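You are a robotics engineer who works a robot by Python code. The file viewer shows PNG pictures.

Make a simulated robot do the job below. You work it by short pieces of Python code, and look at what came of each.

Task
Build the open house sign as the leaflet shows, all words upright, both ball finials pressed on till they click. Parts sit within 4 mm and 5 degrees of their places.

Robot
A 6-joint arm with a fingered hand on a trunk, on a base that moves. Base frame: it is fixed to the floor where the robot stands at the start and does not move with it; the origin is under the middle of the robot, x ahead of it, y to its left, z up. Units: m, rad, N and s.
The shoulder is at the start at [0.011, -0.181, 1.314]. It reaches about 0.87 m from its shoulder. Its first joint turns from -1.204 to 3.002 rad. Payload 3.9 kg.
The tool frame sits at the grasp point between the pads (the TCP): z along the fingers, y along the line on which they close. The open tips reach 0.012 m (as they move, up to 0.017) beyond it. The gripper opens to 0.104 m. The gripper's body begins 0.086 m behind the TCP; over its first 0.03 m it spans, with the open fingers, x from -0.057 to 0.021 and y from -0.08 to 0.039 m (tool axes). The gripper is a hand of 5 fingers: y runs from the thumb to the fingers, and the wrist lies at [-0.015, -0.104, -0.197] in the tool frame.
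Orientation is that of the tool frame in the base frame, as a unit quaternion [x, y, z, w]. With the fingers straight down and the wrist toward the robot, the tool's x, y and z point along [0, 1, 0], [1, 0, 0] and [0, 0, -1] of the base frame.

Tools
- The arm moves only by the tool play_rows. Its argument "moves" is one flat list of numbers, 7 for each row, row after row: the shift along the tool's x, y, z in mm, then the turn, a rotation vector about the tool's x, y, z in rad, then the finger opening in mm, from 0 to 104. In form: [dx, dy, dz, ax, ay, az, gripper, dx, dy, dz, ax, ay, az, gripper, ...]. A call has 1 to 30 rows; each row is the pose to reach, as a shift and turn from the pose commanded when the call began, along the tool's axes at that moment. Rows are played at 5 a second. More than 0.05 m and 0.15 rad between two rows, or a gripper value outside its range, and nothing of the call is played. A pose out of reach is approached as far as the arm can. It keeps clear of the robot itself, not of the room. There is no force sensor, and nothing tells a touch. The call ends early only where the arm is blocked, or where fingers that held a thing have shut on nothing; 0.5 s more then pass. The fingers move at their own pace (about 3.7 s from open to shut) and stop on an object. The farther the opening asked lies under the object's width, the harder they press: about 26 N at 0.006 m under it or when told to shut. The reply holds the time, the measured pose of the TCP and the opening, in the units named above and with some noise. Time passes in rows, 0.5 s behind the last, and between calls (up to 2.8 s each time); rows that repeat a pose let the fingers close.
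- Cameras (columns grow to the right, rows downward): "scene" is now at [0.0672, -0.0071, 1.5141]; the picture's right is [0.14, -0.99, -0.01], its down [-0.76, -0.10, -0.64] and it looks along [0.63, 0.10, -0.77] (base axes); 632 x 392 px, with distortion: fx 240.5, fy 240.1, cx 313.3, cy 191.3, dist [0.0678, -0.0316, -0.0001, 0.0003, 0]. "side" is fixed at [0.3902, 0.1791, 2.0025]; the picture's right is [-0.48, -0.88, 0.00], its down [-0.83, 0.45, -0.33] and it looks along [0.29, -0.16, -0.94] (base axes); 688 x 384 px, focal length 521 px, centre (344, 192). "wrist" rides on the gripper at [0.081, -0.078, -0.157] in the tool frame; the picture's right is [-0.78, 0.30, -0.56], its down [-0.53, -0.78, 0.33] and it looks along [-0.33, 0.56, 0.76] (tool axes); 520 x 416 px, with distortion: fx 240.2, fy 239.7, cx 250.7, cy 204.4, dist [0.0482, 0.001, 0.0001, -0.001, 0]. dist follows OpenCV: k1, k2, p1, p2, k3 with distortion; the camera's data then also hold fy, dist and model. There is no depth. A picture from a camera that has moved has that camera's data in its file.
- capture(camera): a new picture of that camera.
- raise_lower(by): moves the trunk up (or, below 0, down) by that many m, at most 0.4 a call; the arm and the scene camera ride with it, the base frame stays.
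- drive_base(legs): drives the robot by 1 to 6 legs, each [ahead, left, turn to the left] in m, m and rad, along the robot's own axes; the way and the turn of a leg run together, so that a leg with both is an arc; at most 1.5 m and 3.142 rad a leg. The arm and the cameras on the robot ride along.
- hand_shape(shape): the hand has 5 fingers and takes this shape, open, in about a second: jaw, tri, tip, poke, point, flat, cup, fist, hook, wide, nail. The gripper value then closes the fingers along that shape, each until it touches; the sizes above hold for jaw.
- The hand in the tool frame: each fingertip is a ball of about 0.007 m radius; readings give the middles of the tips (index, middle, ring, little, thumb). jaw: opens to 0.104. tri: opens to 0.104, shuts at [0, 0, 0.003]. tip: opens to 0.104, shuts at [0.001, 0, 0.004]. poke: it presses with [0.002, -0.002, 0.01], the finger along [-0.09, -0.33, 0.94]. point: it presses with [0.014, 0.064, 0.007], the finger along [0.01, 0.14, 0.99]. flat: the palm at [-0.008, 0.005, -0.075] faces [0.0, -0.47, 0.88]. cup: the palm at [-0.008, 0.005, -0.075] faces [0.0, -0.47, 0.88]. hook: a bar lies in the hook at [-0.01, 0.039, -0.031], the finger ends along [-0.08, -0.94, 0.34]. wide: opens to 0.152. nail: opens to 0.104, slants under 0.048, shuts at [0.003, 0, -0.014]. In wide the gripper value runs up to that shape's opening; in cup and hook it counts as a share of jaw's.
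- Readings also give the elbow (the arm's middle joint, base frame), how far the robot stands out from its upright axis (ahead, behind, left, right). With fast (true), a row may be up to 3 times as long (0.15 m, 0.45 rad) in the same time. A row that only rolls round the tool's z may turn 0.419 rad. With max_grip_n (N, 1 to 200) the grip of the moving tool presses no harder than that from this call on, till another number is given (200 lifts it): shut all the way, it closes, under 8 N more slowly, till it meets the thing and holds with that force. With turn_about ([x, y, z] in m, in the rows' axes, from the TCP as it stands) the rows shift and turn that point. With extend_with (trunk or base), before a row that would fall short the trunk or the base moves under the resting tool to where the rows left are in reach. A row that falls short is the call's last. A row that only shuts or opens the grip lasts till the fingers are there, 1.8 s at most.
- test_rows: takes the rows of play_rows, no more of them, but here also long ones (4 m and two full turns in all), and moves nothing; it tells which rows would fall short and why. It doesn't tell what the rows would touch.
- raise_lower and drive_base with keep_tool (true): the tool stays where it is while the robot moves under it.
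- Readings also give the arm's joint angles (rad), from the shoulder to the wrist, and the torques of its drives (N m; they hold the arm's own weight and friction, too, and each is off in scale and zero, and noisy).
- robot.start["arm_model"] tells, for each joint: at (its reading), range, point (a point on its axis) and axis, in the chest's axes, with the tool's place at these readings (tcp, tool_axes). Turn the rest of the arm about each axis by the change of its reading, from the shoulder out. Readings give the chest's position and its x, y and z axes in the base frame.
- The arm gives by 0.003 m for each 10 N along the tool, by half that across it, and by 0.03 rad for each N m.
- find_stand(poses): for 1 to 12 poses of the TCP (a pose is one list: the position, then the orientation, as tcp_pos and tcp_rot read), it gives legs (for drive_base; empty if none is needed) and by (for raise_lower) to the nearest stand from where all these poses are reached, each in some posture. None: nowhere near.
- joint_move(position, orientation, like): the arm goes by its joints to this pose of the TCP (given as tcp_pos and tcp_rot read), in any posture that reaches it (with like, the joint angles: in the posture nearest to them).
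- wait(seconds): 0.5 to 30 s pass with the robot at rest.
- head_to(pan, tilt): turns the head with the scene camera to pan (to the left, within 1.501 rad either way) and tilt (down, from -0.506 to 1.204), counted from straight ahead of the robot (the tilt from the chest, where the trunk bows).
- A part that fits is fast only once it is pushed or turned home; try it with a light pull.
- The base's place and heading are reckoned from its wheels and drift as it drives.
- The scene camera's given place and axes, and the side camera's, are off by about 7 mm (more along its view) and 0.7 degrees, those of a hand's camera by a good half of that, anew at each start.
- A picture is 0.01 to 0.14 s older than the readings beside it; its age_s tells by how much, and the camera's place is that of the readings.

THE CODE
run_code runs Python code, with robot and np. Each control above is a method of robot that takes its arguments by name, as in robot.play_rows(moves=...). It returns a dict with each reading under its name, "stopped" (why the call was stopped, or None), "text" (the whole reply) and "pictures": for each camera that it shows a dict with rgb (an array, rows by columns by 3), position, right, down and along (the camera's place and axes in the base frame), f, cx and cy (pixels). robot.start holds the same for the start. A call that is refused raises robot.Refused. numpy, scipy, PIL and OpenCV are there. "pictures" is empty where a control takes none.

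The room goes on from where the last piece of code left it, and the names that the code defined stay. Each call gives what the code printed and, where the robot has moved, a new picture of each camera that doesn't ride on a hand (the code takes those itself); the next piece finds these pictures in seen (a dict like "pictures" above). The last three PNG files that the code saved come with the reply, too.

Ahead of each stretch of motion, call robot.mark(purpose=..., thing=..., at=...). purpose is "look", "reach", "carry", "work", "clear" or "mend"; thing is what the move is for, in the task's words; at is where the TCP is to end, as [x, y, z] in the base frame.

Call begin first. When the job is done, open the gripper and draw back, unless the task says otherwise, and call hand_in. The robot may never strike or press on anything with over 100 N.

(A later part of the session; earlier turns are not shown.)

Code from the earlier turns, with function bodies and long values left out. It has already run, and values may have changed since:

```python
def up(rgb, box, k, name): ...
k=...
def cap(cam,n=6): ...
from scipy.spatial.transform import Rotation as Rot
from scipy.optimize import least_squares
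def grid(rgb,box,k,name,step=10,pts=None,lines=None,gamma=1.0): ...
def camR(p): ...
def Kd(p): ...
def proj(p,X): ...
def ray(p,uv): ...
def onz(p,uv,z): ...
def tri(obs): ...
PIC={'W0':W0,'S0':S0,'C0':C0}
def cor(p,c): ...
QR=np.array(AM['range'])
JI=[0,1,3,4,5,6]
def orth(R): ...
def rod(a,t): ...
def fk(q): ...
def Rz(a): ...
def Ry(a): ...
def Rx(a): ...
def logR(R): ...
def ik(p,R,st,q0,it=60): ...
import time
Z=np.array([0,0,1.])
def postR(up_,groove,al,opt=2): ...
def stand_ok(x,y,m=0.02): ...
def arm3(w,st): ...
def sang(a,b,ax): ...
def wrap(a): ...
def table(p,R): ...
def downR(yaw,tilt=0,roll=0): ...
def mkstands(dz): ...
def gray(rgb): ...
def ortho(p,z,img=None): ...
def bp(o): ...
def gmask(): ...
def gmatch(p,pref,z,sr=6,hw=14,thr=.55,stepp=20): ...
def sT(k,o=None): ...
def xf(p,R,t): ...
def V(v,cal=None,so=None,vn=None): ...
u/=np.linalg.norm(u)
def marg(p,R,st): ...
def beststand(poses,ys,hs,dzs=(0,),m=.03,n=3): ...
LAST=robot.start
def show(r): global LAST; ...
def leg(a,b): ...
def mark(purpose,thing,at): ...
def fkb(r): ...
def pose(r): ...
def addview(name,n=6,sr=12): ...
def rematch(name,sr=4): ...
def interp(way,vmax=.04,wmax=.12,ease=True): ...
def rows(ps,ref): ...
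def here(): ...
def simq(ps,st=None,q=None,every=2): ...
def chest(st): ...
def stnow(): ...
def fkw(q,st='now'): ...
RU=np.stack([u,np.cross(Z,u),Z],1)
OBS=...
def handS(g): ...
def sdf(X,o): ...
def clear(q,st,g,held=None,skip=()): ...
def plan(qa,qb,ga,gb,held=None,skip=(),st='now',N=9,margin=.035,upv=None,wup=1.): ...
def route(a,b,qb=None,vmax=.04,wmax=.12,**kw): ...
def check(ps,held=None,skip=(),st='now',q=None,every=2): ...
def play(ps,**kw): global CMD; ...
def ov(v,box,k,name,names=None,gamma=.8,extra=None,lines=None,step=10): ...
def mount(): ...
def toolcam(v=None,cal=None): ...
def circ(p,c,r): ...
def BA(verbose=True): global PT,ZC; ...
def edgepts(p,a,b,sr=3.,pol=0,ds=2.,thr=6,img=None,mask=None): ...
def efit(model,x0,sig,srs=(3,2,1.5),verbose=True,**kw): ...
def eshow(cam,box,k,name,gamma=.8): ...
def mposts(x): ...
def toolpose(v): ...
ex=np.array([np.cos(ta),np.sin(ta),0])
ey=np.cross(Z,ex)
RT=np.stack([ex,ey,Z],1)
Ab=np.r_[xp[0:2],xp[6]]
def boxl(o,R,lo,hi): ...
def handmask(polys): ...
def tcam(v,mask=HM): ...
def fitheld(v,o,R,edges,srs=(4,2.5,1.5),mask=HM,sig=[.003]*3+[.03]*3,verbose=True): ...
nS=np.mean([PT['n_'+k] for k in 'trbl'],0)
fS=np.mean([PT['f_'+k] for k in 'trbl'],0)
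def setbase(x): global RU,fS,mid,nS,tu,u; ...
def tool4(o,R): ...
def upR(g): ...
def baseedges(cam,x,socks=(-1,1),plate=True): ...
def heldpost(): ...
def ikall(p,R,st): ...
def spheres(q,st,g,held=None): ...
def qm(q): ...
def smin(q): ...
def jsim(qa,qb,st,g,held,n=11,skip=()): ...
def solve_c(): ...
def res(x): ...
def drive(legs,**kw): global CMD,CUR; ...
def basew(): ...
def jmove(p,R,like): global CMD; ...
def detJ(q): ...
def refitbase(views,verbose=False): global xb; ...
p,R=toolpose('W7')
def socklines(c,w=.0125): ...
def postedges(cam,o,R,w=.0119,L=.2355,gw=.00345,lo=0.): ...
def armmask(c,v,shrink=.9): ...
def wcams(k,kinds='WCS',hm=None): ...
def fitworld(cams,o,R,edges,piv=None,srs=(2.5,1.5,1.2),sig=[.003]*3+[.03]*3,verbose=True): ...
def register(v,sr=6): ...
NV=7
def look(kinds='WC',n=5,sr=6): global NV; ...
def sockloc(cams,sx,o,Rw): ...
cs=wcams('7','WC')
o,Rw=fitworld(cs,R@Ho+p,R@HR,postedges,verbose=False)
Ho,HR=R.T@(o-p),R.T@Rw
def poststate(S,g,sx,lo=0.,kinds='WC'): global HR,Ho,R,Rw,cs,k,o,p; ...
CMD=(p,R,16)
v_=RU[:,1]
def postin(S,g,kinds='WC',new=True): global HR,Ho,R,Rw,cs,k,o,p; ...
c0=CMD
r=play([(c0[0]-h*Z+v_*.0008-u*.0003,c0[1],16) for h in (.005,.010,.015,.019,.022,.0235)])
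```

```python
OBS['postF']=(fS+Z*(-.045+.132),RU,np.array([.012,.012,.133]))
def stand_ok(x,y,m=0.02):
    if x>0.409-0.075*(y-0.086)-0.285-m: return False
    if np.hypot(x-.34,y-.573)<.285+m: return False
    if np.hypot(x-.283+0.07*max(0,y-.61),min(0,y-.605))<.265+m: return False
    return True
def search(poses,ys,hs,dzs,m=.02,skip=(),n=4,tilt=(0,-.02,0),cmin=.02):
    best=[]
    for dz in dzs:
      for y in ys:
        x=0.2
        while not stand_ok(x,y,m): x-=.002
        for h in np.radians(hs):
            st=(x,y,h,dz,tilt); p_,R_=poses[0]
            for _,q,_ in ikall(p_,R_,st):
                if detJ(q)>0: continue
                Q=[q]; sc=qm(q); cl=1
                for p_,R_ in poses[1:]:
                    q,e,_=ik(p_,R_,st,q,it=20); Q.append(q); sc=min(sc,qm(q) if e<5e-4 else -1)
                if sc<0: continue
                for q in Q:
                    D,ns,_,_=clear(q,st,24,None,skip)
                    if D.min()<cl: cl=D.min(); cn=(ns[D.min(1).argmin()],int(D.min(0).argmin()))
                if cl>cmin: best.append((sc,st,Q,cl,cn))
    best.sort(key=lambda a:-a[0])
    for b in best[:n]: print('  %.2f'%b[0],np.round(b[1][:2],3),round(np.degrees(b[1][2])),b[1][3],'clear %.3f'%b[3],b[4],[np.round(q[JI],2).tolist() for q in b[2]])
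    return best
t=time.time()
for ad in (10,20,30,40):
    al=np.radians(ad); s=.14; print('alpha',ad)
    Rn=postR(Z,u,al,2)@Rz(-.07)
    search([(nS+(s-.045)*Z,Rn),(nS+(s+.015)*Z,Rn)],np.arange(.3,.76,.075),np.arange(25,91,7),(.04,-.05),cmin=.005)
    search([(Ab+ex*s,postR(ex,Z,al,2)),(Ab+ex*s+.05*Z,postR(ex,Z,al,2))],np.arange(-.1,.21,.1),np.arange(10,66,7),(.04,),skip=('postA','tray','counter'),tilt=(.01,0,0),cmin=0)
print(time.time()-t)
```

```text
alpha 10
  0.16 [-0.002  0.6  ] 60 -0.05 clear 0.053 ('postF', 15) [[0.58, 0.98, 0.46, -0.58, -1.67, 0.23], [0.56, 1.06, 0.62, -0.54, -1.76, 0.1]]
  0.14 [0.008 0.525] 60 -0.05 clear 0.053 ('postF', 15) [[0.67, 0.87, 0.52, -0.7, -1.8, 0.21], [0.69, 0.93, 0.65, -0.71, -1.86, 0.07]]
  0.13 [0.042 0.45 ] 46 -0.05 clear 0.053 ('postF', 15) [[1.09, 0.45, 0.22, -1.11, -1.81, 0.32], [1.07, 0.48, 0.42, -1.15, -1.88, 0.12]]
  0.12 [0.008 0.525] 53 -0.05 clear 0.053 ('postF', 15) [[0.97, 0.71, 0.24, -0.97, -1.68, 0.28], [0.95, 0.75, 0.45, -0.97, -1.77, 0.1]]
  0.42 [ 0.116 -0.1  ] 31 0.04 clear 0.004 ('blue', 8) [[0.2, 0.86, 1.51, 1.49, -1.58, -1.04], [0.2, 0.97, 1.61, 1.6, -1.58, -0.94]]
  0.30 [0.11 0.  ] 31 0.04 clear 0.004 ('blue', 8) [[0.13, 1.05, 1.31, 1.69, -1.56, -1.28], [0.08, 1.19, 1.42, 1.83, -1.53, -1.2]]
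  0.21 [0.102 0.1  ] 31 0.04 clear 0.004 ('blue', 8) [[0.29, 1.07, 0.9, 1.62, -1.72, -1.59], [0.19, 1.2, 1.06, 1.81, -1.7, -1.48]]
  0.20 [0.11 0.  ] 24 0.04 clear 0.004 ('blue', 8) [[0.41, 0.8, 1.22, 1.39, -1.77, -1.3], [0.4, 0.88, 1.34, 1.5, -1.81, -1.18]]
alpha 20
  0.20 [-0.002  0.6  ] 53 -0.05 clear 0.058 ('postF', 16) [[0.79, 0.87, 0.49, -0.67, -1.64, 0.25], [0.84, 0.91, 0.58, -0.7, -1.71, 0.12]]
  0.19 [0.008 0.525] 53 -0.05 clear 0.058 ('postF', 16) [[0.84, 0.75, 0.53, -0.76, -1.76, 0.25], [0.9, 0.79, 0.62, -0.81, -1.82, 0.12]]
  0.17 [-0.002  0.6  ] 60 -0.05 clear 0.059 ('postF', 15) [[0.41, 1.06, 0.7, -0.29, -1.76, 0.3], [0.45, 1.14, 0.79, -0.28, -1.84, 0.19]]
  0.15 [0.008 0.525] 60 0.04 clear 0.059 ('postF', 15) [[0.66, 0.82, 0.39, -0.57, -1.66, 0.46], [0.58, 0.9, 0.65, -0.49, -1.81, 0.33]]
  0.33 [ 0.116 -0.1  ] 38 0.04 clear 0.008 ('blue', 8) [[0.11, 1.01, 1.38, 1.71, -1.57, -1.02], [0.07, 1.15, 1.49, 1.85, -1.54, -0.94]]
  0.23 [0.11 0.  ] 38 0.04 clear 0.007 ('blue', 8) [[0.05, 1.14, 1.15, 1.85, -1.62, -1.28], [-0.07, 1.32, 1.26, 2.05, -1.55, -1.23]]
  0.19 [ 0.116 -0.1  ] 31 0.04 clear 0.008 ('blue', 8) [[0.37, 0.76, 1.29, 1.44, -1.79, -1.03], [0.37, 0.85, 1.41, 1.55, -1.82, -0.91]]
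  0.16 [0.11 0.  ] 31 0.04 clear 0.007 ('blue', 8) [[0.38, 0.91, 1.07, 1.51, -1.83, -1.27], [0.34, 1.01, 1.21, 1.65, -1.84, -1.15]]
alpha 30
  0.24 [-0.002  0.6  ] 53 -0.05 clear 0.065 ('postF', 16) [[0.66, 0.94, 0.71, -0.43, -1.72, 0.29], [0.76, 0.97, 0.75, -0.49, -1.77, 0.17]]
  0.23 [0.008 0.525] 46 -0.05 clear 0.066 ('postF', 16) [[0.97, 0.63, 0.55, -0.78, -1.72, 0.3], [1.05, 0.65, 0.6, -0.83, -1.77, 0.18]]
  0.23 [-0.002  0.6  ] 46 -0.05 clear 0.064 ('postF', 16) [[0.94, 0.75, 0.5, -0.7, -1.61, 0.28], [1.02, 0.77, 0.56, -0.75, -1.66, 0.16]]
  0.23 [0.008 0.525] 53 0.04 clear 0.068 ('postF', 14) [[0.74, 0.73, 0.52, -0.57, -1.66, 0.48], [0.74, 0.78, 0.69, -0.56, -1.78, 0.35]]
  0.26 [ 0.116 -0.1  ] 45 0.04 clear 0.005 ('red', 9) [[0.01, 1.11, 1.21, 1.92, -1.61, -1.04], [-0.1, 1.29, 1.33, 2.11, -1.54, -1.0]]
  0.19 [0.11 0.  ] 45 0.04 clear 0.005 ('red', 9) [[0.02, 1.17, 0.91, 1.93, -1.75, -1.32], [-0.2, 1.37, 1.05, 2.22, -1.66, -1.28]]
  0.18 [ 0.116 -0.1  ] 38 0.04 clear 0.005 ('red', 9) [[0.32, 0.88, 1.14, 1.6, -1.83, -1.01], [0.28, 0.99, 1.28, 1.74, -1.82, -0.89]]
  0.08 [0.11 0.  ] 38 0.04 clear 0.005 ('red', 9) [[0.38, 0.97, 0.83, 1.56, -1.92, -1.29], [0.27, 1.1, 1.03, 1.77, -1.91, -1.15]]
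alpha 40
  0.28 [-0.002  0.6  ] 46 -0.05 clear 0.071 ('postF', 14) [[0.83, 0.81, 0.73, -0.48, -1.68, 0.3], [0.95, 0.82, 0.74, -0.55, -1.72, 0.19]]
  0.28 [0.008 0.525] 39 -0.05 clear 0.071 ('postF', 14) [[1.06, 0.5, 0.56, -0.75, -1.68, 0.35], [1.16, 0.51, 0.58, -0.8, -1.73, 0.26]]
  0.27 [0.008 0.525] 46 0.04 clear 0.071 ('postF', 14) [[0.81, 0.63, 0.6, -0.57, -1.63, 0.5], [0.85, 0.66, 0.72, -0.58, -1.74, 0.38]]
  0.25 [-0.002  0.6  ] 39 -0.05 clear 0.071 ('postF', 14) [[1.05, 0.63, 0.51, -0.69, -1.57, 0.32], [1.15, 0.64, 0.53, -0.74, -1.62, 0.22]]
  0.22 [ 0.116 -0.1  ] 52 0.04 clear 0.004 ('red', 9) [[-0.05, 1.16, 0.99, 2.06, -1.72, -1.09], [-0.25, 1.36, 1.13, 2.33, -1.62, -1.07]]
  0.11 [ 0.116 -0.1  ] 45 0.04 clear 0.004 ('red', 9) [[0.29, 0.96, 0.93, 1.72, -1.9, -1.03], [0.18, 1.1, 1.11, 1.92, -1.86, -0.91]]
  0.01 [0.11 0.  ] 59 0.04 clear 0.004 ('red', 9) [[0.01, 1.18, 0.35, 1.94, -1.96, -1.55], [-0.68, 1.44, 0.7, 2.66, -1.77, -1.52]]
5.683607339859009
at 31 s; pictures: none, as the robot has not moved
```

```python
p7,R7=toolpose('W7'); c=V('S7')
for nm,uv in (('PIP',(65,198)),('DIP',(52.2,201)),('PIP out',(66,193.6)),('MCP out',(93,197)),('thumb IP',(51,232.5)),('thumb IP out',(50,236.5))):
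    d=R7.T@ray(c,uv)[0]; o_=R7.T@(c['position']-p7); print(nm,o_+d*(.013-o_[0])/d[0])
def plan(qa,qb,ga,gb,held=None,skip=(),st='now',N=9,margin=.035,upv=None,wup=1.):
    fs=np.linspace(0,1,N+2); Q0=qa+fs[:,None]*(qb-qa); gs=ga+fs*(gb-ga)
    Da=clear(qa,st,ga,held,skip)[0].min(0); Db=clear(qb,st,gb,held,skip)[0].min(0); sm=min(.05,smin(qa),smin(qb))
    cache={}
    def node(i,q):
        k=(i,q.tobytes())
        if k not in cache:
            D,_,p,R=clear(q,st,gs[i],held,skip)
            mg=np.minimum(margin,np.minimum(Da+.015*i,Db+.015*(N+1-i)))
            r=[np.maximum(0,mg-D.min(0))*40,np.maximum(0,.15-(q-QR[:,0])[JI])*8,np.maximum(0,.15-(QR[:,1]-q)[JI])*8,[max(0,sm+np.sign(detJ(q))*smin(q))*50]]
            if upv is not None: r.append((R@upv)[:2]*wup)
            cache[k]=(np.concatenate(r),p)
        return cache[k]
    def res(x):
        Q=Q0.copy(); Q[1:-1,JI]=x.reshape(N,6); ns=[node(i,Q[i]) for i in range(N+2)]; Pp=np.array([n[1] for n in ns])
        return np.concatenate([np.diff(Q,axis=0).ravel()*.5,np.diff(Q,2,axis=0).ravel()*1.5,np.diff(Pp,axis=0).ravel()*2,np.diff(Pp,2,axis=0).ravel()*4]+[n[0] for n in ns[1:-1]])
    s_=least_squares(res,Q0[1:-1][:,JI].ravel(),max_nfev=30); Q=Q0.copy(); Q[1:-1,JI]=s_.x.reshape(N,6); return Q,gs
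c0=CMD
ps=[(c0[0]+.003*Z,c0[1],28),(c0[0]+.003*Z,c0[1],42),(c0[0]+.008*Z-u*.008,c0[1],42),(c0[0]+.025*Z-u*.022,c0[1],42),(c0[0]+.045*Z-u*.034,c0[1],42)]
check(ps,skip=('postF',),every=1)
mark('clear','first post',ps[-1][0]+.085*Z)
r=play(ps)
r=robot.raise_lower(by=0.085); show(r)
k=look('WCS'); p,R=toolpose('W'+k); CMD=(p,R,42)
cs=wcams(k,'WCS'); oF,RF=fitworld(cs,fS-.045*Z,upR(-u),lambda c,o,R:postedges(c,o,R,lo=.052),piv=fS,sig=[.0003,.0003,.003,.02,.02,.02]); print((oF-fS)@RU*1000,logR(RF@upR(-u).T)@RU)
eshow(cs[0],(0,0,520,416),2,'a.png')
```

```text
PIP [ 0.013   0.0328 -0.0324]
DIP [ 0.013   0.026  -0.0094]
PIP out [ 0.013   0.0407 -0.0324]
MCP out [ 0.013   0.0378 -0.0846]
thumb IP [ 0.013  -0.0285 -0.0212]
thumb IP out [ 0.013  -0.0354 -0.0211]
0 [0.859 0.504 1.06 ] [ 0.44  0.49  1.13 -0.95 -0.49  2.83] err 0.0000 clear 0.029 counter 18
1 [0.859 0.504 1.06 ] [ 0.44  0.49  1.13 -0.95 -0.49  2.83] err 0.0000 clear 0.029 counter 18
2 [0.854 0.498 1.065] [ 0.41  0.5   1.18 -0.9  -0.51  2.78] err 0.0000 clear 0.029 counter 18
3 [0.847 0.486 1.082] [ 0.37  0.53  1.3  -0.78 -0.58  2.69] err 0.0000 clear 0.030 ball2 17
4 [0.84  0.476 1.102] [ 0.33  0.57  1.4  -0.68 -0.64  2.61] err 0.0000 clear 0.020 ball2 17
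stopped None | t 33.1 tcp [0.8408, 0.4728, 1.1029] [0.656, 0.373, 0.599, -0.268] grip 0.0402 
 q [0.363, 0.55, 0.0, 1.375, -0.677, -0.637, 2.587] tau [18.74, 9.21, 0.48, 5.42, -0.94, 0.37, -0.18] 
 base [0.0806, 0.2502, 0.987] trunk [-0.366, 0.091] chest [0.0377, 0.2314, 1.2657]
 err vs cmd mm [0.3464 0.6057 0.512 ] rot [ 0.0011  0.0065 -0.0034] []
{"joints allow a turn about the tool's z of": [1.222, -0.524]}
stopped None | t 34.7 tcp [0.8414, 0.4718, 1.1871] [0.655, 0.373, 0.601, -0.267] grip 0.0402 
 q [0.367, 0.541, 0.0, 1.332, -0.7, -0.611, 2.601] tau [19.05, 10.03, 0.45, 5.85, -0.79, 0.24, -0.27] 
 base [0.0806, 0.2502, 0.987] trunk [-0.451, 0.006] chest [0.0301, 0.2267, 1.3509]
W13 58 VN [-0.0003  0.0013 -0.0005 -0.0016  0.0038 -0.0025]
C13 152 VN [-0.0002  0.0003 -0.0002  0.0004  0.0002 -0.0004]
fit [ 0.0001  0.0004 -0.0009 -0.0031  0.0024  0.0468] 
 sd [0.0003 0.0002 0.0005 0.0026 0.0042 0.0045] 
 edges [(21, -0.23), (10, -0.55), (21, 0.11), (15, 0.15), (21, 0.02), (19, 0.06), (4, 0.08), (9, -0.04), (13, -0.01), (10, -0.05), (20, 0.02), (7, 0.24), (13, 0.26), (1, -0.23), None, (6, -0.5), None, (12, 0.15), (1, -0.06), (4, -0.42), (4, -0.06)]
[  0.2432   0.1343 -45.8654] [0.0002 0.0039 0.0468]
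at 35 s; pictures: scene, side, a.png
```

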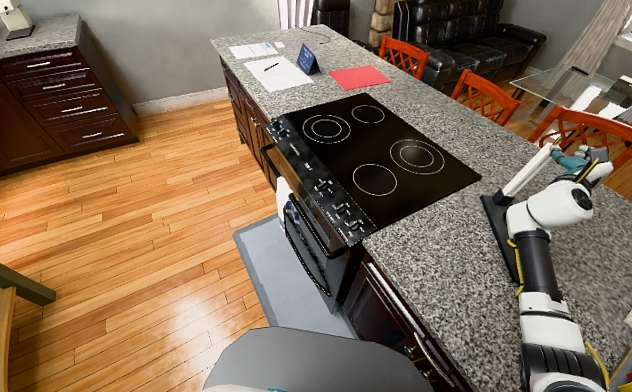

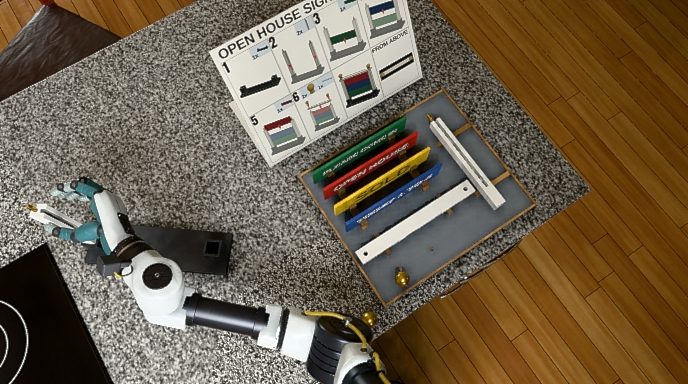

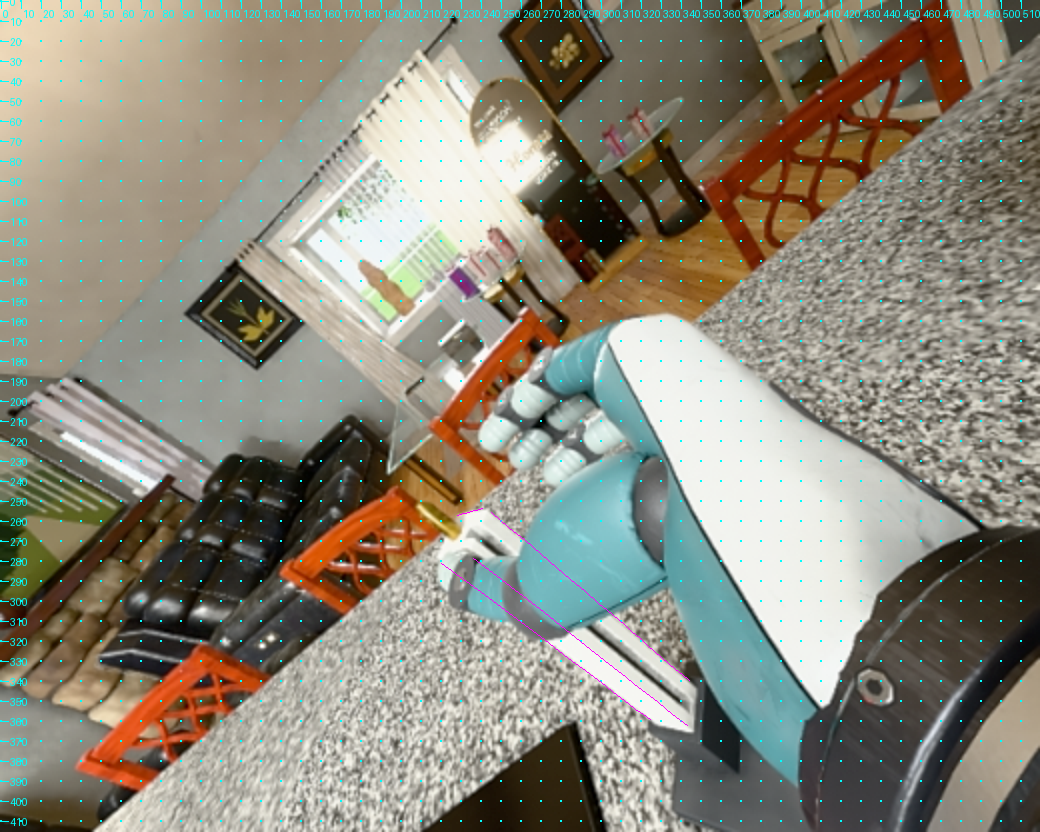

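```python
def handS(g):
    h=g/2000+.007; k_=.033+.39*(g-20)/1000
    return np.array([[.006,h,.004,.008],[-.011,h,.004,.008],[-.028,h,.0,.008],[-.043,h,-.013,.008],[0,-h,.003,.008],
      [.006,(h+k_)/2+.003,-.012,.009],[-.035,(h+k_)/2+.003,-.02,.01],[0,-h*.62-.019,-.021,.010],
      [.008,k_,-.035,.011],[-.045,k_,-.05,.011],[0,-.036,-.055,.02],[-.015,.005,-.088,.042],[-.015,-.035,-.118,.042],[-.015,-.075,-.158,.042],[.086,-.086,-.168,.026]])
alA=np.radians(28); sA=.135; RA=postR(ex,Z,alA,2)
stA=(.11,-.16,np.radians(45),.035); gA=Ab+ex*sA+Z*.006
for h in (0,.05,.12): print([np.round(r_[1][JI],2) for r_ in ikall(gA+h*Z,RA,stA)])
qpre=[r_[1] for r_ in ikall(gA+.105*Z+ey*.02,RA,stA) if detJ(r_[1])<0][0]; print(qpre,smin(qpre))
b=basew(); dR=Rz(b[2]-stA[2]); pre=(dR@(gA+.105*Z+ey*.02-[stA[0],stA[1],0])+[b[0],b[1],0],dR@RA,40); print(pre[0])
ps=route(CMD,pre,qb=qpre,margin=.05,wmax=.135); check(ps); print(len(ps))
tr=robot.test_rows(moves=rows(ps[:30],CMD))['text']; print(tr)
```

```text
[array([ 0.05,  1.07,  1.34,  1.86, -1.56, -0.93]), array([ 0.13,  0.98,  0.88, -1.42,  1.67,  1.81])]
[array([-0.01,  1.23,  1.44,  2.03, -1.5 , -0.87]), array([ 0.07,  1.08,  1.01, -1.29,  1.67,  1.92])]
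[array([-0.13,  1.51,  1.52,  2.31, -1.4 , -0.88]), array([ 0.  ,  1.25,  1.14, -1.11,  1.65,  2.02])]
[-0.0064  1.3516  0.      1.5418  2.1376 -1.4696 -0.7717] 0.03918172519968843
[0.6272 0.2876 1.0549]
0 [0.844 0.467 1.178] [ 0.34  0.57  1.37 -0.63 -0.66  2.54] err 0.0000 clear 0.023 postF 4
2 [0.859 0.435 1.146] [ 0.32  0.62  1.41 -0.38 -0.8   2.23] err 0.0000 clear 0.041 postF 4
4 [0.864 0.411 1.117] [ 0.34  0.68  1.42 -0.11 -0.95  1.9 ] err 0.0000 clear 0.061 postF 4
6 [0.858 0.395 1.094] [ 0.36  0.74  1.42  0.14 -1.07  1.59] err 0.0000 clear 0.083 postF 4
8 [0.844 0.381 1.077] [ 0.38  0.81  1.42  0.37 -1.17  1.31] err 0.0000 clear 0.103 postF 0
10 [0.824 0.368 1.065] [ 0.39  0.86  1.41  0.59 -1.26  1.04] err 0.0000 clear 0.111 postF 0
12 [0.8   0.356 1.058] [ 0.39  0.92  1.4   0.79 -1.33  0.78] err 0.0000 clear 0.091 sockN 4
14 [0.774 0.345 1.053] [ 0.38  0.97  1.39  0.98 -1.39  0.53] err 0.0000 clear 0.077 sockN 4
16 [0.748 0.334 1.051] [ 0.36  1.01  1.38  1.17 -1.45  0.29] err 0.0000 clear 0.064 sockN 2
18 [0.721 0.323 1.05 ] [ 0.33  1.05  1.38  1.35 -1.5   0.05] err 0.0000 clear 0.052 sockN 2
20 [0.694 0.312 1.05 ] [ 0.3   1.09  1.38  1.52 -1.55 -0.18] err 0.0000 clear 0.048 sockN 2
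22 [0.668 0.302 1.051] [ 0.26  1.12  1.38  1.69 -1.6  -0.41] err 0.0000 clear 0.053 sockN 2
24 [0.643 0.293 1.053] [ 0.21  1.16  1.38  1.86 -1.64 -0.64] err 0.0000 clear 0.065 sockN 3
26 [0.627 0.288 1.055] [ 0.19  1.18  1.38  1.96 -1.67 -0.78] err 0.0000 clear 0.077 sockN 3
27
every row is in reach
fingertips at the last pose, as now bent (base frame): [[0.613, 0.311, 1.056], [0.627, 0.315, 1.048], [0.643, 0.319, 1.042], [0.66, 0.327, 1.047], [0.634, 0.257, 1.054]]
at 35 s; pictures: scene, side
```

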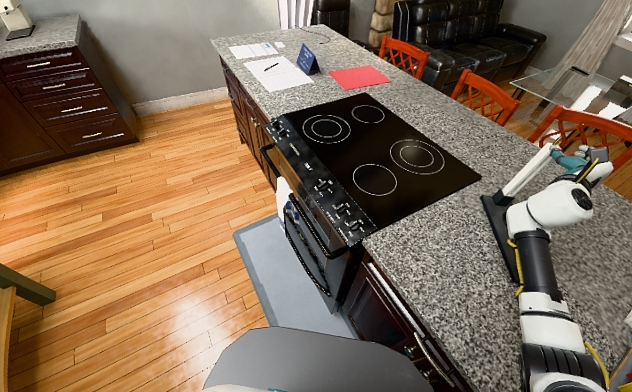

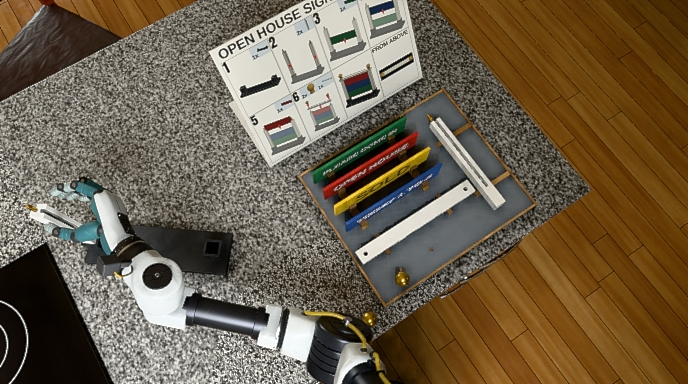

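```python
mark('reach','second post',gA)
r=play(ps)
if r['stopped'] is None:
    k=look('W'); KW14='W'+k; up(PIC[KW14]['rgb'],(0,0,520,416),2,'b.png')
    r=drive([leg(basew(),(.108,-.16,np.radians(43)))])
    NV+=1; k=str(NV); addview('W'+k); addview('C'+k); rematch(KW14); BA(); rematch('W'+k); rematch('C'+k); BA(); print(basew())
    up(PIC['W'+k]['rgb'],(0,0,520,416),2,'a.png')
```

```text
stopped None | t 41.1 tcp [0.6297, 0.2868, 1.0559] [-0.132, 0.963, -0.034, -0.235] grip 0.0401 
 q [0.225, 1.145, 0.0, 1.37, 1.915, -1.695, -0.763] tau [12.34, 15.7, 0.27, 2.81, 0.29, 0.15, -0.22] 
 base [0.0806, 0.2502, 0.987] trunk [-0.451, 0.006] chest [0.0306, 0.225, 1.3492]
 err vs cmd mm [3.1339 1.6851 0.9318] rot [-0.0001 -0.0101 -0.0033] []
{"joints allow a turn about the tool's z of": [0.175, -0.349]}
W14 45 VN [-0.0012 -0.0005  0.0011 -0.001  -0.0007  0.0007]
stopped None | t 44.9 tcp [0.6438, -0.2636, 1.0532] [-0.017, 0.971, -0.005, -0.238] grip 0.0401 
 q [0.049, 1.306, 0.0, 1.532, 2.079, -1.513, -0.745] tau [12.15, 15.42, 0.41, 1.36, 0.1, 0.04, -0.26] 
 base [0.0988, -0.1644, 0.739] trunk [-0.451, 0.006] chest [0.0794, -0.1887, 1.3487]
 chest z axis [0.0034, -0.0024, 1.0]
W15 152 (array([ 0.   , -0.009]), np.float64(0.8125321865081787))
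C15 285 (array([-0.0009, -0.0049]), np.float64(0.7273135185241699))
W14 47 (array([-0., -0.]), np.float64(0.9511948227882385))
calW [ 0.0022 -0.0001  0.0009 -0.0047  0.0063 -0.0011] ZC 0.9142 sd [0.0003 0.0003 0.0005 0.0007 0.0008 0.0009] 0.0007
{'gC7': 0.14, 'gW15': 0.15, 'gC15': 0.33, 'gW14': 0.08} SO [ 0.0044  0.0056 -0.      0.0003 -0.0003  0.0059] VN C15 [-0.0001  0.0002  0.0002 -0.0002  0.0002  0.0004]
W15 158 (array([ 0., -0.]), np.float64(0.8233467936515808))
C15 286 (array([ 0., -0.]), np.float64(0.7327975630760193))
calW [ 0.0022 -0.0001  0.0009 -0.0046  0.0063 -0.0011] ZC 0.9142 sd [0.0003 0.0003 0.0005 0.0007 0.0008 0.0009] 0.0007
{'gC7': 0.14, 'gW15': 0.13, 'gC15': 0.27, 'gW14': 0.08} SO [ 0.0044  0.0058 -0.0001  0.0002 -0.0005  0.0056] VN C15 [-0.0001  0.0002  0.0002 -0.0001  0.0004  0.0003]
[ 0.1032 -0.1586  0.7446]
at 45 s; pictures: scene, side, b.png, a.png
```

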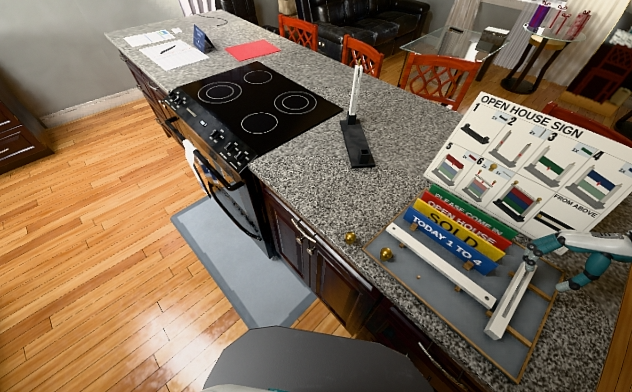

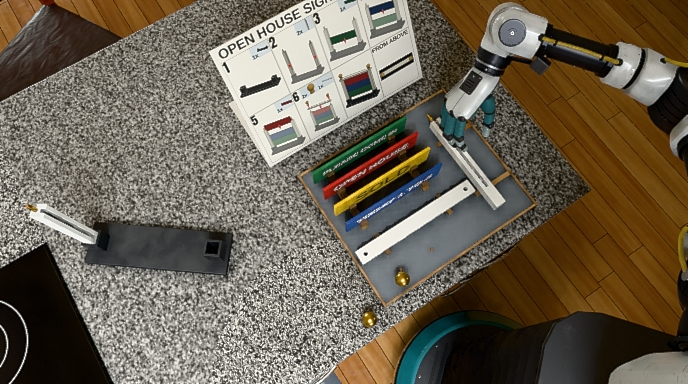

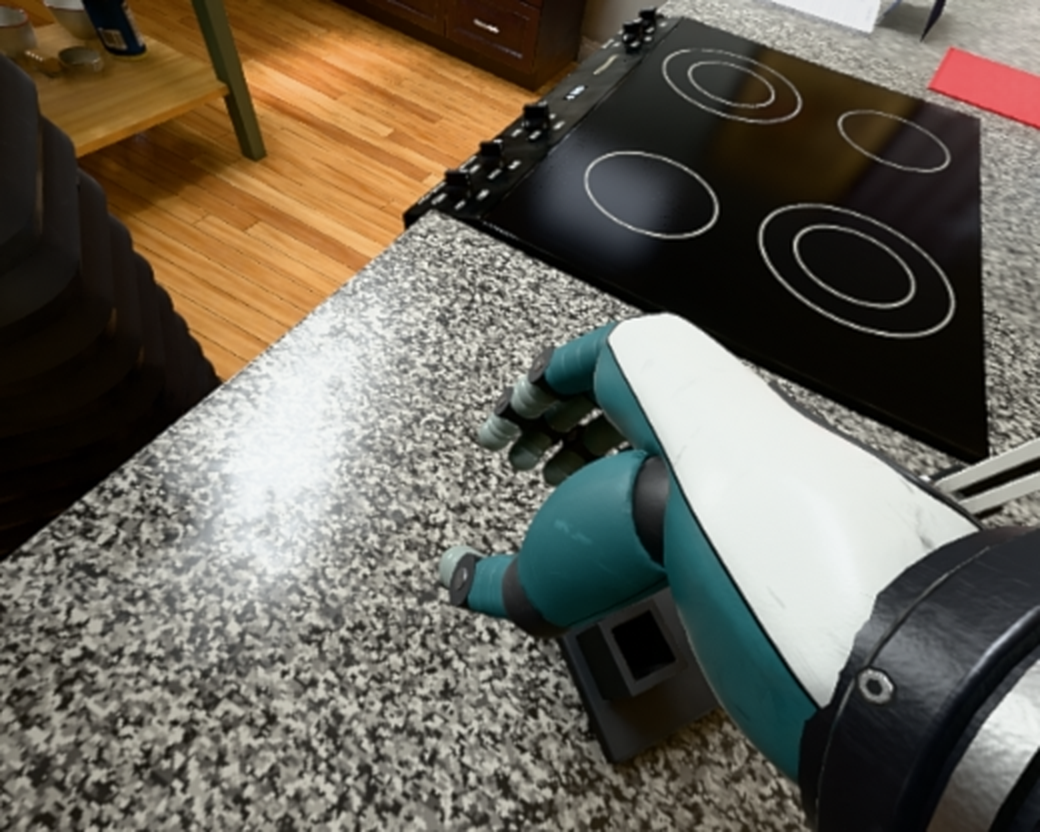

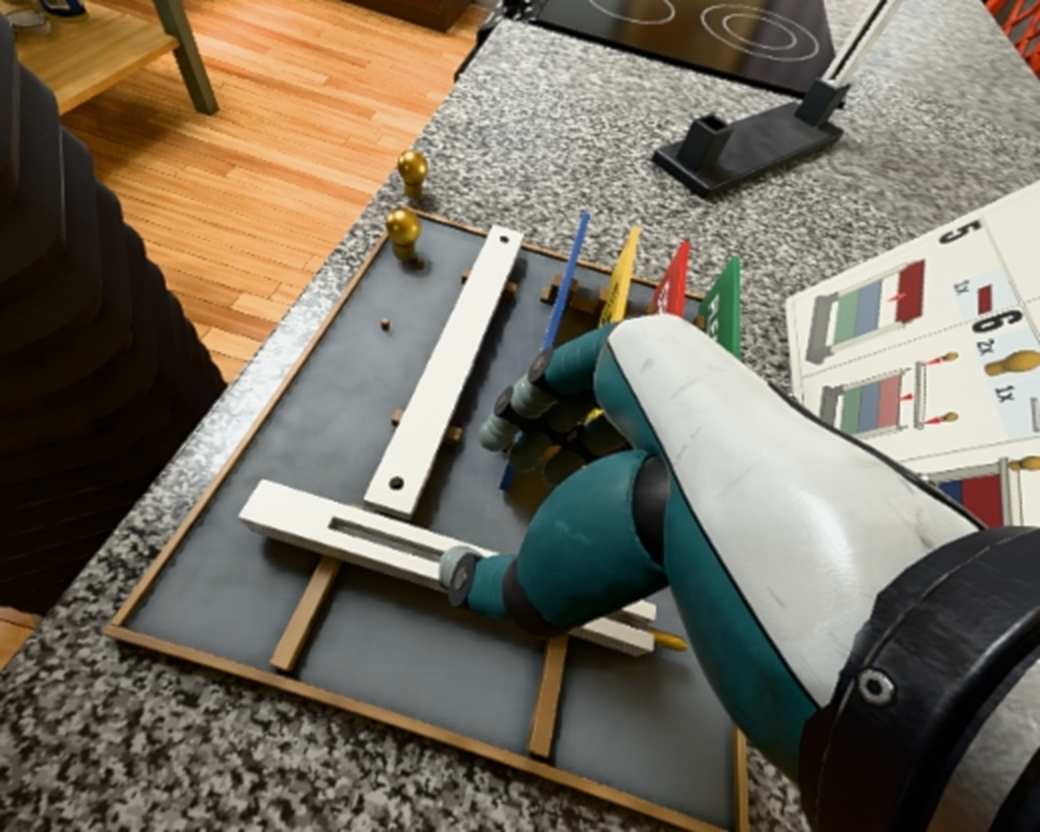

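```python
K15=k
HM40=handmask([[(218,280),(226,272),(246,276),(260,275),(268,245),(250,232),(237,220),(250,192),(272,172),(305,160),(340,155),(520,260),(520,416),(400,416),(395,385),(355,345),(333,294),(290,312),(272,320),(253,310),(226,303)]])
cs=wcams(k,'WC',HM40)+[V('W4'),V('W0')]
oA,RAw=fitworld(cs,Ab,RT,postedges); print(oA,logR(RAw@RT.T))
Ab=oA; exA=RAw[:,0].copy(); exA[2]=0; exA/=np.linalg.norm(exA); RA=postR(exA,Z,alA,2)
p,R=toolpose('W'+k); CMD=(p,R,40)
gA=Ab+exA*sA+Z*.0055
print((np.array(LAST['fingertips'])@RA.T+gA-Ab)@RT*1000)
ps=interp([CMD,(gA+.035*Z-ey*.002,RA,36)],vmax=.02); check(ps+[(gA,RA,36)],skip=('postA',),every=1)
r=play(ps)
k=look('W'); p,R=toolpose('W'+k); print((p-CMD[0])*1000,logR(R@RA.T)); print(((np.array(r['fingertips'])@R.T+p-Ab)@RT*1000).round(1))
ov('W'+k,(0,0,520,416),2,'a.png',names=[],lines=boxl(Ab,RAw,(0,-.012,-.012),(.236,.012,.012)),step=0)
```

```text
fit [ 0.0011  0.0001 -0.0011  0.0064 -0.0011 -0.0043] 
 sd [0.     0.     0.0001 0.0015 0.0011 0.0003] 
 edges [(46, 0.25), (15, 0.39), (49, 0.09), (15, 0.24), (48, 0.01), None, (3, 0.04), (3, 0.09), (3, -0.04), (7, 0.26), (2, -0.38), (21, 0.22), (8, 0.26), (20, 0.27), (9, 0.26), (20, 0.17), (6, 0.14), None, None, None, (5, -0.01), (2, 0.08), (50, 0.08), (60, 0.15), (51, -0.2), (60, -0.09), (48, -0.33), (59, -0.28), (7, 0.0), (8, -0.01), None, (35, 0.43), (24, 0.38), (36, -0.03), (25, -0.04), (3, 0.23), (3, -0.23), (8, -0.26)]
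[ 0.5197 -0.2656  0.9428] [ 0.0064 -0.0011 -0.0043]
[[128.167   27.6539   4.7794]
 [142.9927  25.7907  -3.1077]
 [159.7229  27.0194  -8.7159]
 [177.8506  29.5422  -3.3989]
 [133.5705 -28.5696   3.2513]]
0 [ 0.648 -0.256  1.046] [ 0.    1.33  1.54  2.11 -1.48 -0.78] err 0.0000 clear 0.049 yel 2
1 [ 0.649 -0.256  1.034] [ 0.03  1.28  1.52  2.05 -1.51 -0.78] err 0.0000 clear 0.041 yel 6
2 [ 0.651 -0.257  1.018] [ 0.06  1.21  1.48  1.99 -1.55 -0.8 ] err 0.0000 clear 0.029 yel 6
3 [ 0.653 -0.257  1.002] [ 0.09  1.15  1.44  1.93 -1.58 -0.82] err 0.0000 clear 0.021 yel 6
4 [ 0.654 -0.258  0.99 ] [ 0.11  1.11  1.41  1.88 -1.61 -0.84] err 0.0000 clear 0.019 yel 6
5 [ 0.655 -0.258  0.983] [ 0.13  1.09  1.39  1.86 -1.62 -0.85] err 0.0000 clear 0.019 yel 6
6 [ 0.654 -0.256  0.948] [ 0.16  0.99  1.31  1.76 -1.65 -0.91] err 0.0000 clear 0.003 tray 2
stopped None | t 47.5 tcp [0.6451, -0.2657, 0.988] [-0.031, 0.97, -0.008, -0.242] grip 0.0357 
 q [0.134, 1.084, 0.0, 1.403, 1.855, -1.627, -0.829] tau [12.96, 14.63, 0.45, 2.73, 0.16, 0.0, -0.14] 
 base [0.0988, -0.1643, 0.739] trunk [-0.451, 0.006] chest [0.079, -0.1892, 1.3487]
 err vs cmd mm [-4.8975  1.0742  4.8382] rot [-0.0004 -0.0002 -0.0011] []
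{"joints allow a turn about the tool's z of": [0.698, -0.349]}
W16 130 VN [ 0.0002  0.0006  0.0007 -0.0003 -0.0006  0.001 ]
[-4.3662  0.4173  3.5283] [ 0.0002 -0.0008 -0.001 ]
[[123.8  23.2  43.2]
 [139.3  23.1  35.2]
 [155.3  23.6  30. ]
 [173.8  26.   35.5]
 [128.8 -27.8  41.8]]
at 47 s; pictures: scene, side, a.png
```

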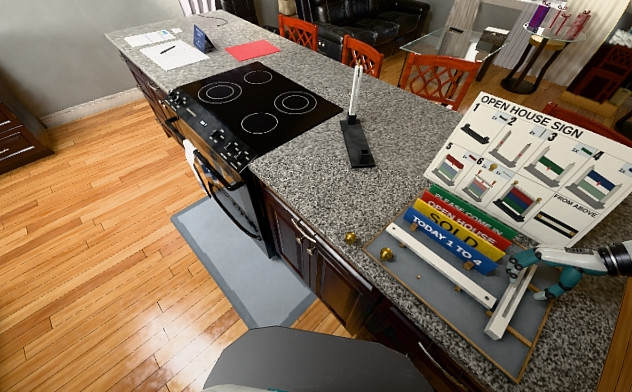

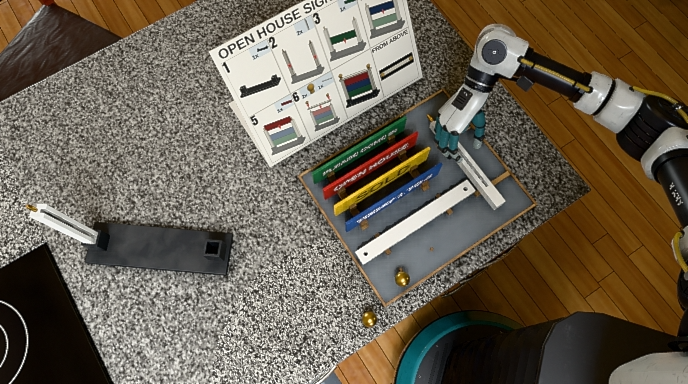

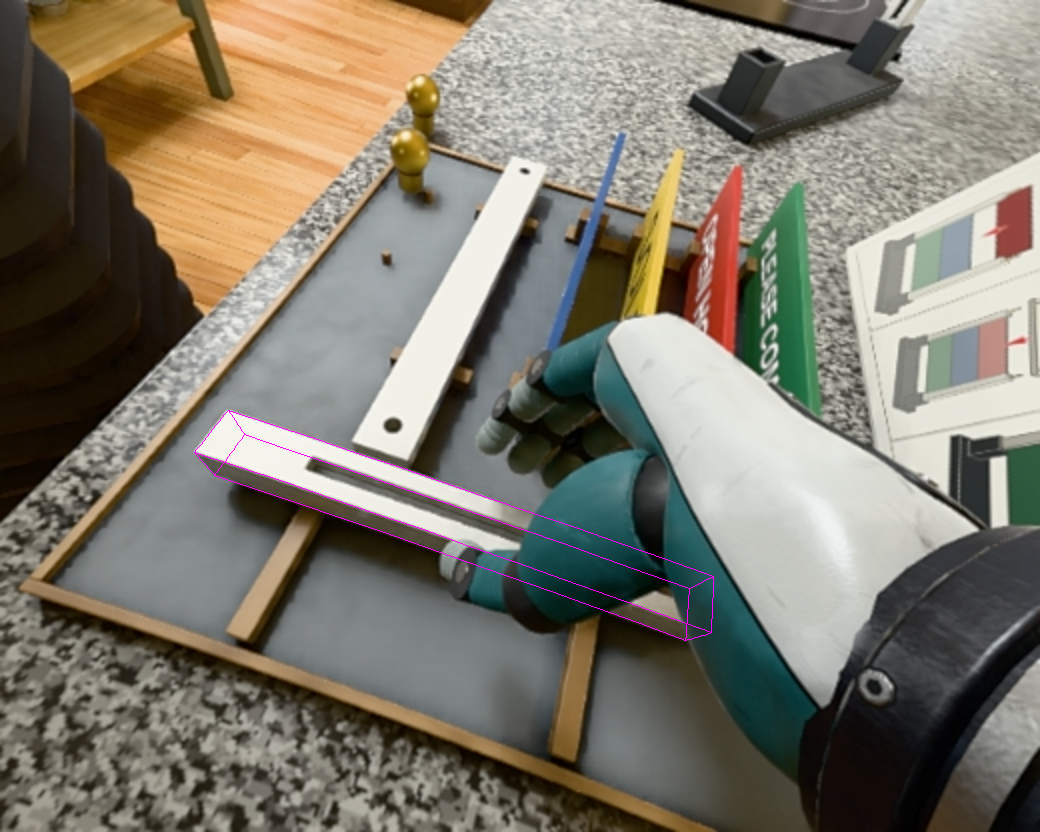

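```python
K16=k; CMD=(p,R,36); sA=.132; gA=Ab+exA*sA+Z*.0063-ey*.001
r=play([(gA+h*Z,RA,36) for h in (.027,.014,.005,0)]+[(gA,RA,16),(gA,RA,16)])
print(r['fingertips'])
k=look('W'); p,R=toolpose('W'+k); print((p-CMD[0])*1000,logR(R@RA.T)); print(((np.array(r['fingertips'])@R.T+p-Ab)@RT*1000).round(1))
ov('W'+k,(0,100,400,380),3,'a.png',names=[],lines=boxl(Ab,RAw,(0,-.012,-.012),(.236,.012,.012)),step=0)
```

```text
stopped None | t 49.9 tcp [0.648, -0.2657, 0.9497] [-0.03, 0.97, -0.008, -0.243] grip 0.0174 
 q [0.183, 0.979, 0.0, 1.299, 1.738, -1.663, -0.901] tau [13.4, 14.0, 0.29, 3.39, 0.22, 0.0, -0.19] 
 base [0.0988, -0.1643, 0.739] trunk [-0.451, 0.006] chest [0.0792, -0.189, 1.3487]
 err vs cmd mm [1.0875 0.3122 0.7395] rot [-0.0009  0.0017 -0.003 ] []
{"joints allow a turn about the tool's z of": [2.094, -0.349]}
[[0.0063, 0.0176, 0.0042], [-0.0114, 0.0145, 0.0042], [-0.0276, 0.0135, 0.0002], [-0.0416, 0.0125, -0.0117], [0.0023, -0.0167, 0.0026]]
W17 85 VN [-0.0002  0.0008  0.0011 -0.0002 -0.0002  0.0015]
[ 1.4522 -0.0458  0.1218] [ 0.0008  0.0015 -0.001 ]
[[126.   15.9   5.7]
 [141.6  12.7  -2.6]
 [157.8  11.7  -6.7]
 [175.7  10.6  -2.8]
 [130.1 -18.4   5.2]]
at 50 s; pictures: scene, side, a.png
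```

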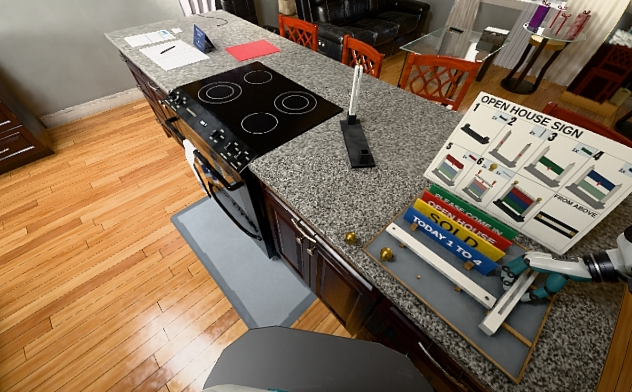

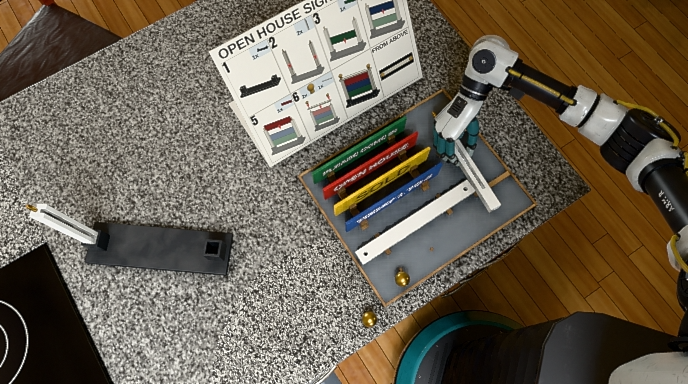

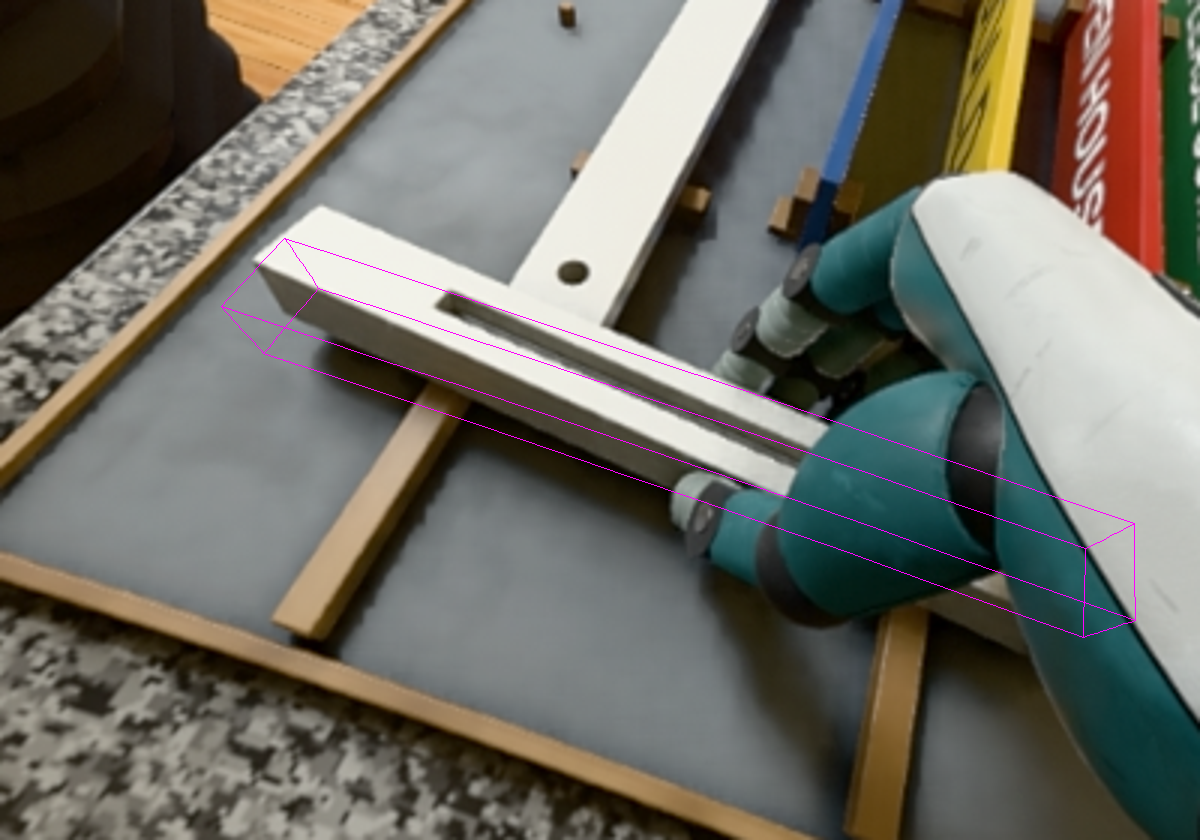

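```python
K17=k
c=V('W'+k); uv=np.array([(322/3-.5,206/3+99.5),(254/3-.5,261/3+99.5),(282/3-.5,312/3+99.5),(453/3-.5,290/3+99.5),(434/3-.5,307/3+99.5)])
M=np.array([(0,.012,.012),(0,-.012,.012),(0,-.012,-.012),(.0475,.0035,.012),(.0475,-.0035,.012)])
f=lambda x:(Ab+x[:3],Rot.from_rotvec(x[3:]).as_matrix()@RAw)
x=least_squares(lambda x:np.r_[(proj(c,M@f(x)[1].T+f(x)[0])-uv).ravel(),(f(x)[0]+f(x)[1][:,0]*.13-(Ab+exA*.13-ey*.001))/.002],np.zeros(6)).x; print(x)
cs=wcams(k,'W'); o,Rw=fitworld(cs,*f(x),postedges,srs=(4,3,2,1.5)); print((o-Ab)@RT*1000,logR(Rw@RT.T)); Ho,HR=R.T@(o-p),R.T@Rw; print(Ho,HR)
eshow(cs[0],(60,140,380,340),4,'a.png')
OBS.pop('postA',None)
for tl in ((0,-.02,0),(0,-.04,0),(0.01,0,0)):
    print(tl); bs=search([tool4(nS-.046*Z,upR(u)),tool4(nS+.02*Z,upR(u))],np.arange(.45,.71,.05),np.arange(36,70,4),(.035,-.05),tilt=tl,n=5,m=.015)
```

```text
[-0.0013  0.0129  0.0007 -0.1022  0.0042 -0.1027]
fit [ 0.0001 -0.0003  0.0005  0.0212 -0.0105  0.0019] 
 sd [0.0004 0.0002 0.0005 0.002  0.005  0.0019] 
 edges [(60, 0.01), (14, -0.04), (60, 0.02), (15, -0.05), (50, -0.0), (18, 0.01), None, None, None, (10, 0.06), (6, -0.17)]
[-0.1541 12.6907  1.1908] [-0.0742 -0.0069 -0.1054]
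[0.1155 0.0137 0.0676] [[-0.8753 -0.1235  0.4675]
 [-0.0998  0.9922  0.0753]
 [-0.4732  0.0192 -0.8808]]
(0, -0.02, 0)
  0.27 [0.002 0.6  ] 48 -0.05 clear 0.065 ('postF', 16) [[0.82, 0.79, 0.61, -0.61, -1.65, 0.21], [0.92, 0.82, 0.67, -0.66, -1.71, 0.09]]
  0.26 [0.008 0.55 ] 44 -0.05 clear 0.067 ('postF', 16) [[0.98, 0.61, 0.51, -0.79, -1.66, 0.25], [1.07, 0.63, 0.58, -0.83, -1.72, 0.12]]
  0.24 [0.022 0.5  ] 40 -0.05 clear 0.070 ('postF', 16) [[1.08, 0.44, 0.43, -0.9, -1.7, 0.3], [1.15, 0.46, 0.51, -0.94, -1.76, 0.17]]
  0.24 [0.002 0.6  ] 52 -0.05 clear 0.066 ('postF', 16) [[0.67, 0.9, 0.73, -0.45, -1.71, 0.23], [0.77, 0.94, 0.77, -0.51, -1.77, 0.1]]
  0.23 [0.008 0.55 ] 48 -0.05 clear 0.065 ('postF', 16) [[0.86, 0.71, 0.64, -0.67, -1.72, 0.23], [0.96, 0.74, 0.69, -0.73, -1.78, 0.1]]
(0, -0.04, 0)
  0.22 [0.022 0.5  ] 52 -0.05 clear 0.069 ('postF', 16) [[0.91, 0.7, 0.52, -0.69, -1.72, 0.29], [0.99, 0.73, 0.59, -0.75, -1.79, 0.16]]
  0.21 [0.008 0.55 ] 56 -0.05 clear 0.069 ('postF', 16) [[0.77, 0.87, 0.55, -0.52, -1.67, 0.28], [0.86, 0.91, 0.61, -0.58, -1.74, 0.15]]
  0.20 [0.008 0.55 ] 60 -0.05 clear 0.070 ('postF', 15) [[0.58, 0.98, 0.67, -0.33, -1.74, 0.3], [0.67, 1.03, 0.73, -0.38, -1.81, 0.18]]
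  0.18 [0.048 0.45 ] 44 -0.05 clear 0.070 ('postF', 15) [[1.06, 0.44, 0.42, -0.88, -1.76, 0.34], [1.13, 0.46, 0.5, -0.93, -1.82, 0.21]]
  0.18 [0.022 0.5  ] 60 0.035 clear 0.070 ('postF', 15) [[0.66, 0.81, 0.48, -0.45, -1.65, 0.46], [0.62, 0.88, 0.69, -0.41, -1.8, 0.34]]
(0.01, 0, 0)
  0.33 [-0.    0.65] 40 -0.05 clear 0.061 ('postF', 16) [[0.88, 0.69, 0.67, -0.71, -1.63, 0.15], [0.99, 0.71, 0.72, -0.76, -1.68, 0.02]]
  0.30 [0.002 0.6  ] 36 -0.05 clear 0.064 ('postF', 16) [[1.02, 0.51, 0.54, -0.87, -1.63, 0.2], [1.11, 0.53, 0.6, -0.91, -1.69, 0.07]]
  0.29 [0.002 0.6  ] 44 0.035 clear 0.070 ('postF', 15) [[0.77, 0.65, 0.59, -0.66, -1.61, 0.35], [0.79, 0.7, 0.75, -0.66, -1.72, 0.2]]
  0.28 [-0.    0.65] 36 -0.05 clear 0.062 ('postF', 16) [[0.99, 0.6, 0.55, -0.81, -1.57, 0.17], [1.09, 0.61, 0.61, -0.85, -1.63, 0.05]]
  0.28 [-0.004  0.7  ] 44 -0.05 clear 0.061 ('postF', 16) [[0.73, 0.88, 0.72, -0.51, -1.6, 0.15], [0.85, 0.91, 0.76, -0.57, -1.65, 0.02]]
at 50 s; pictures: a.png
```

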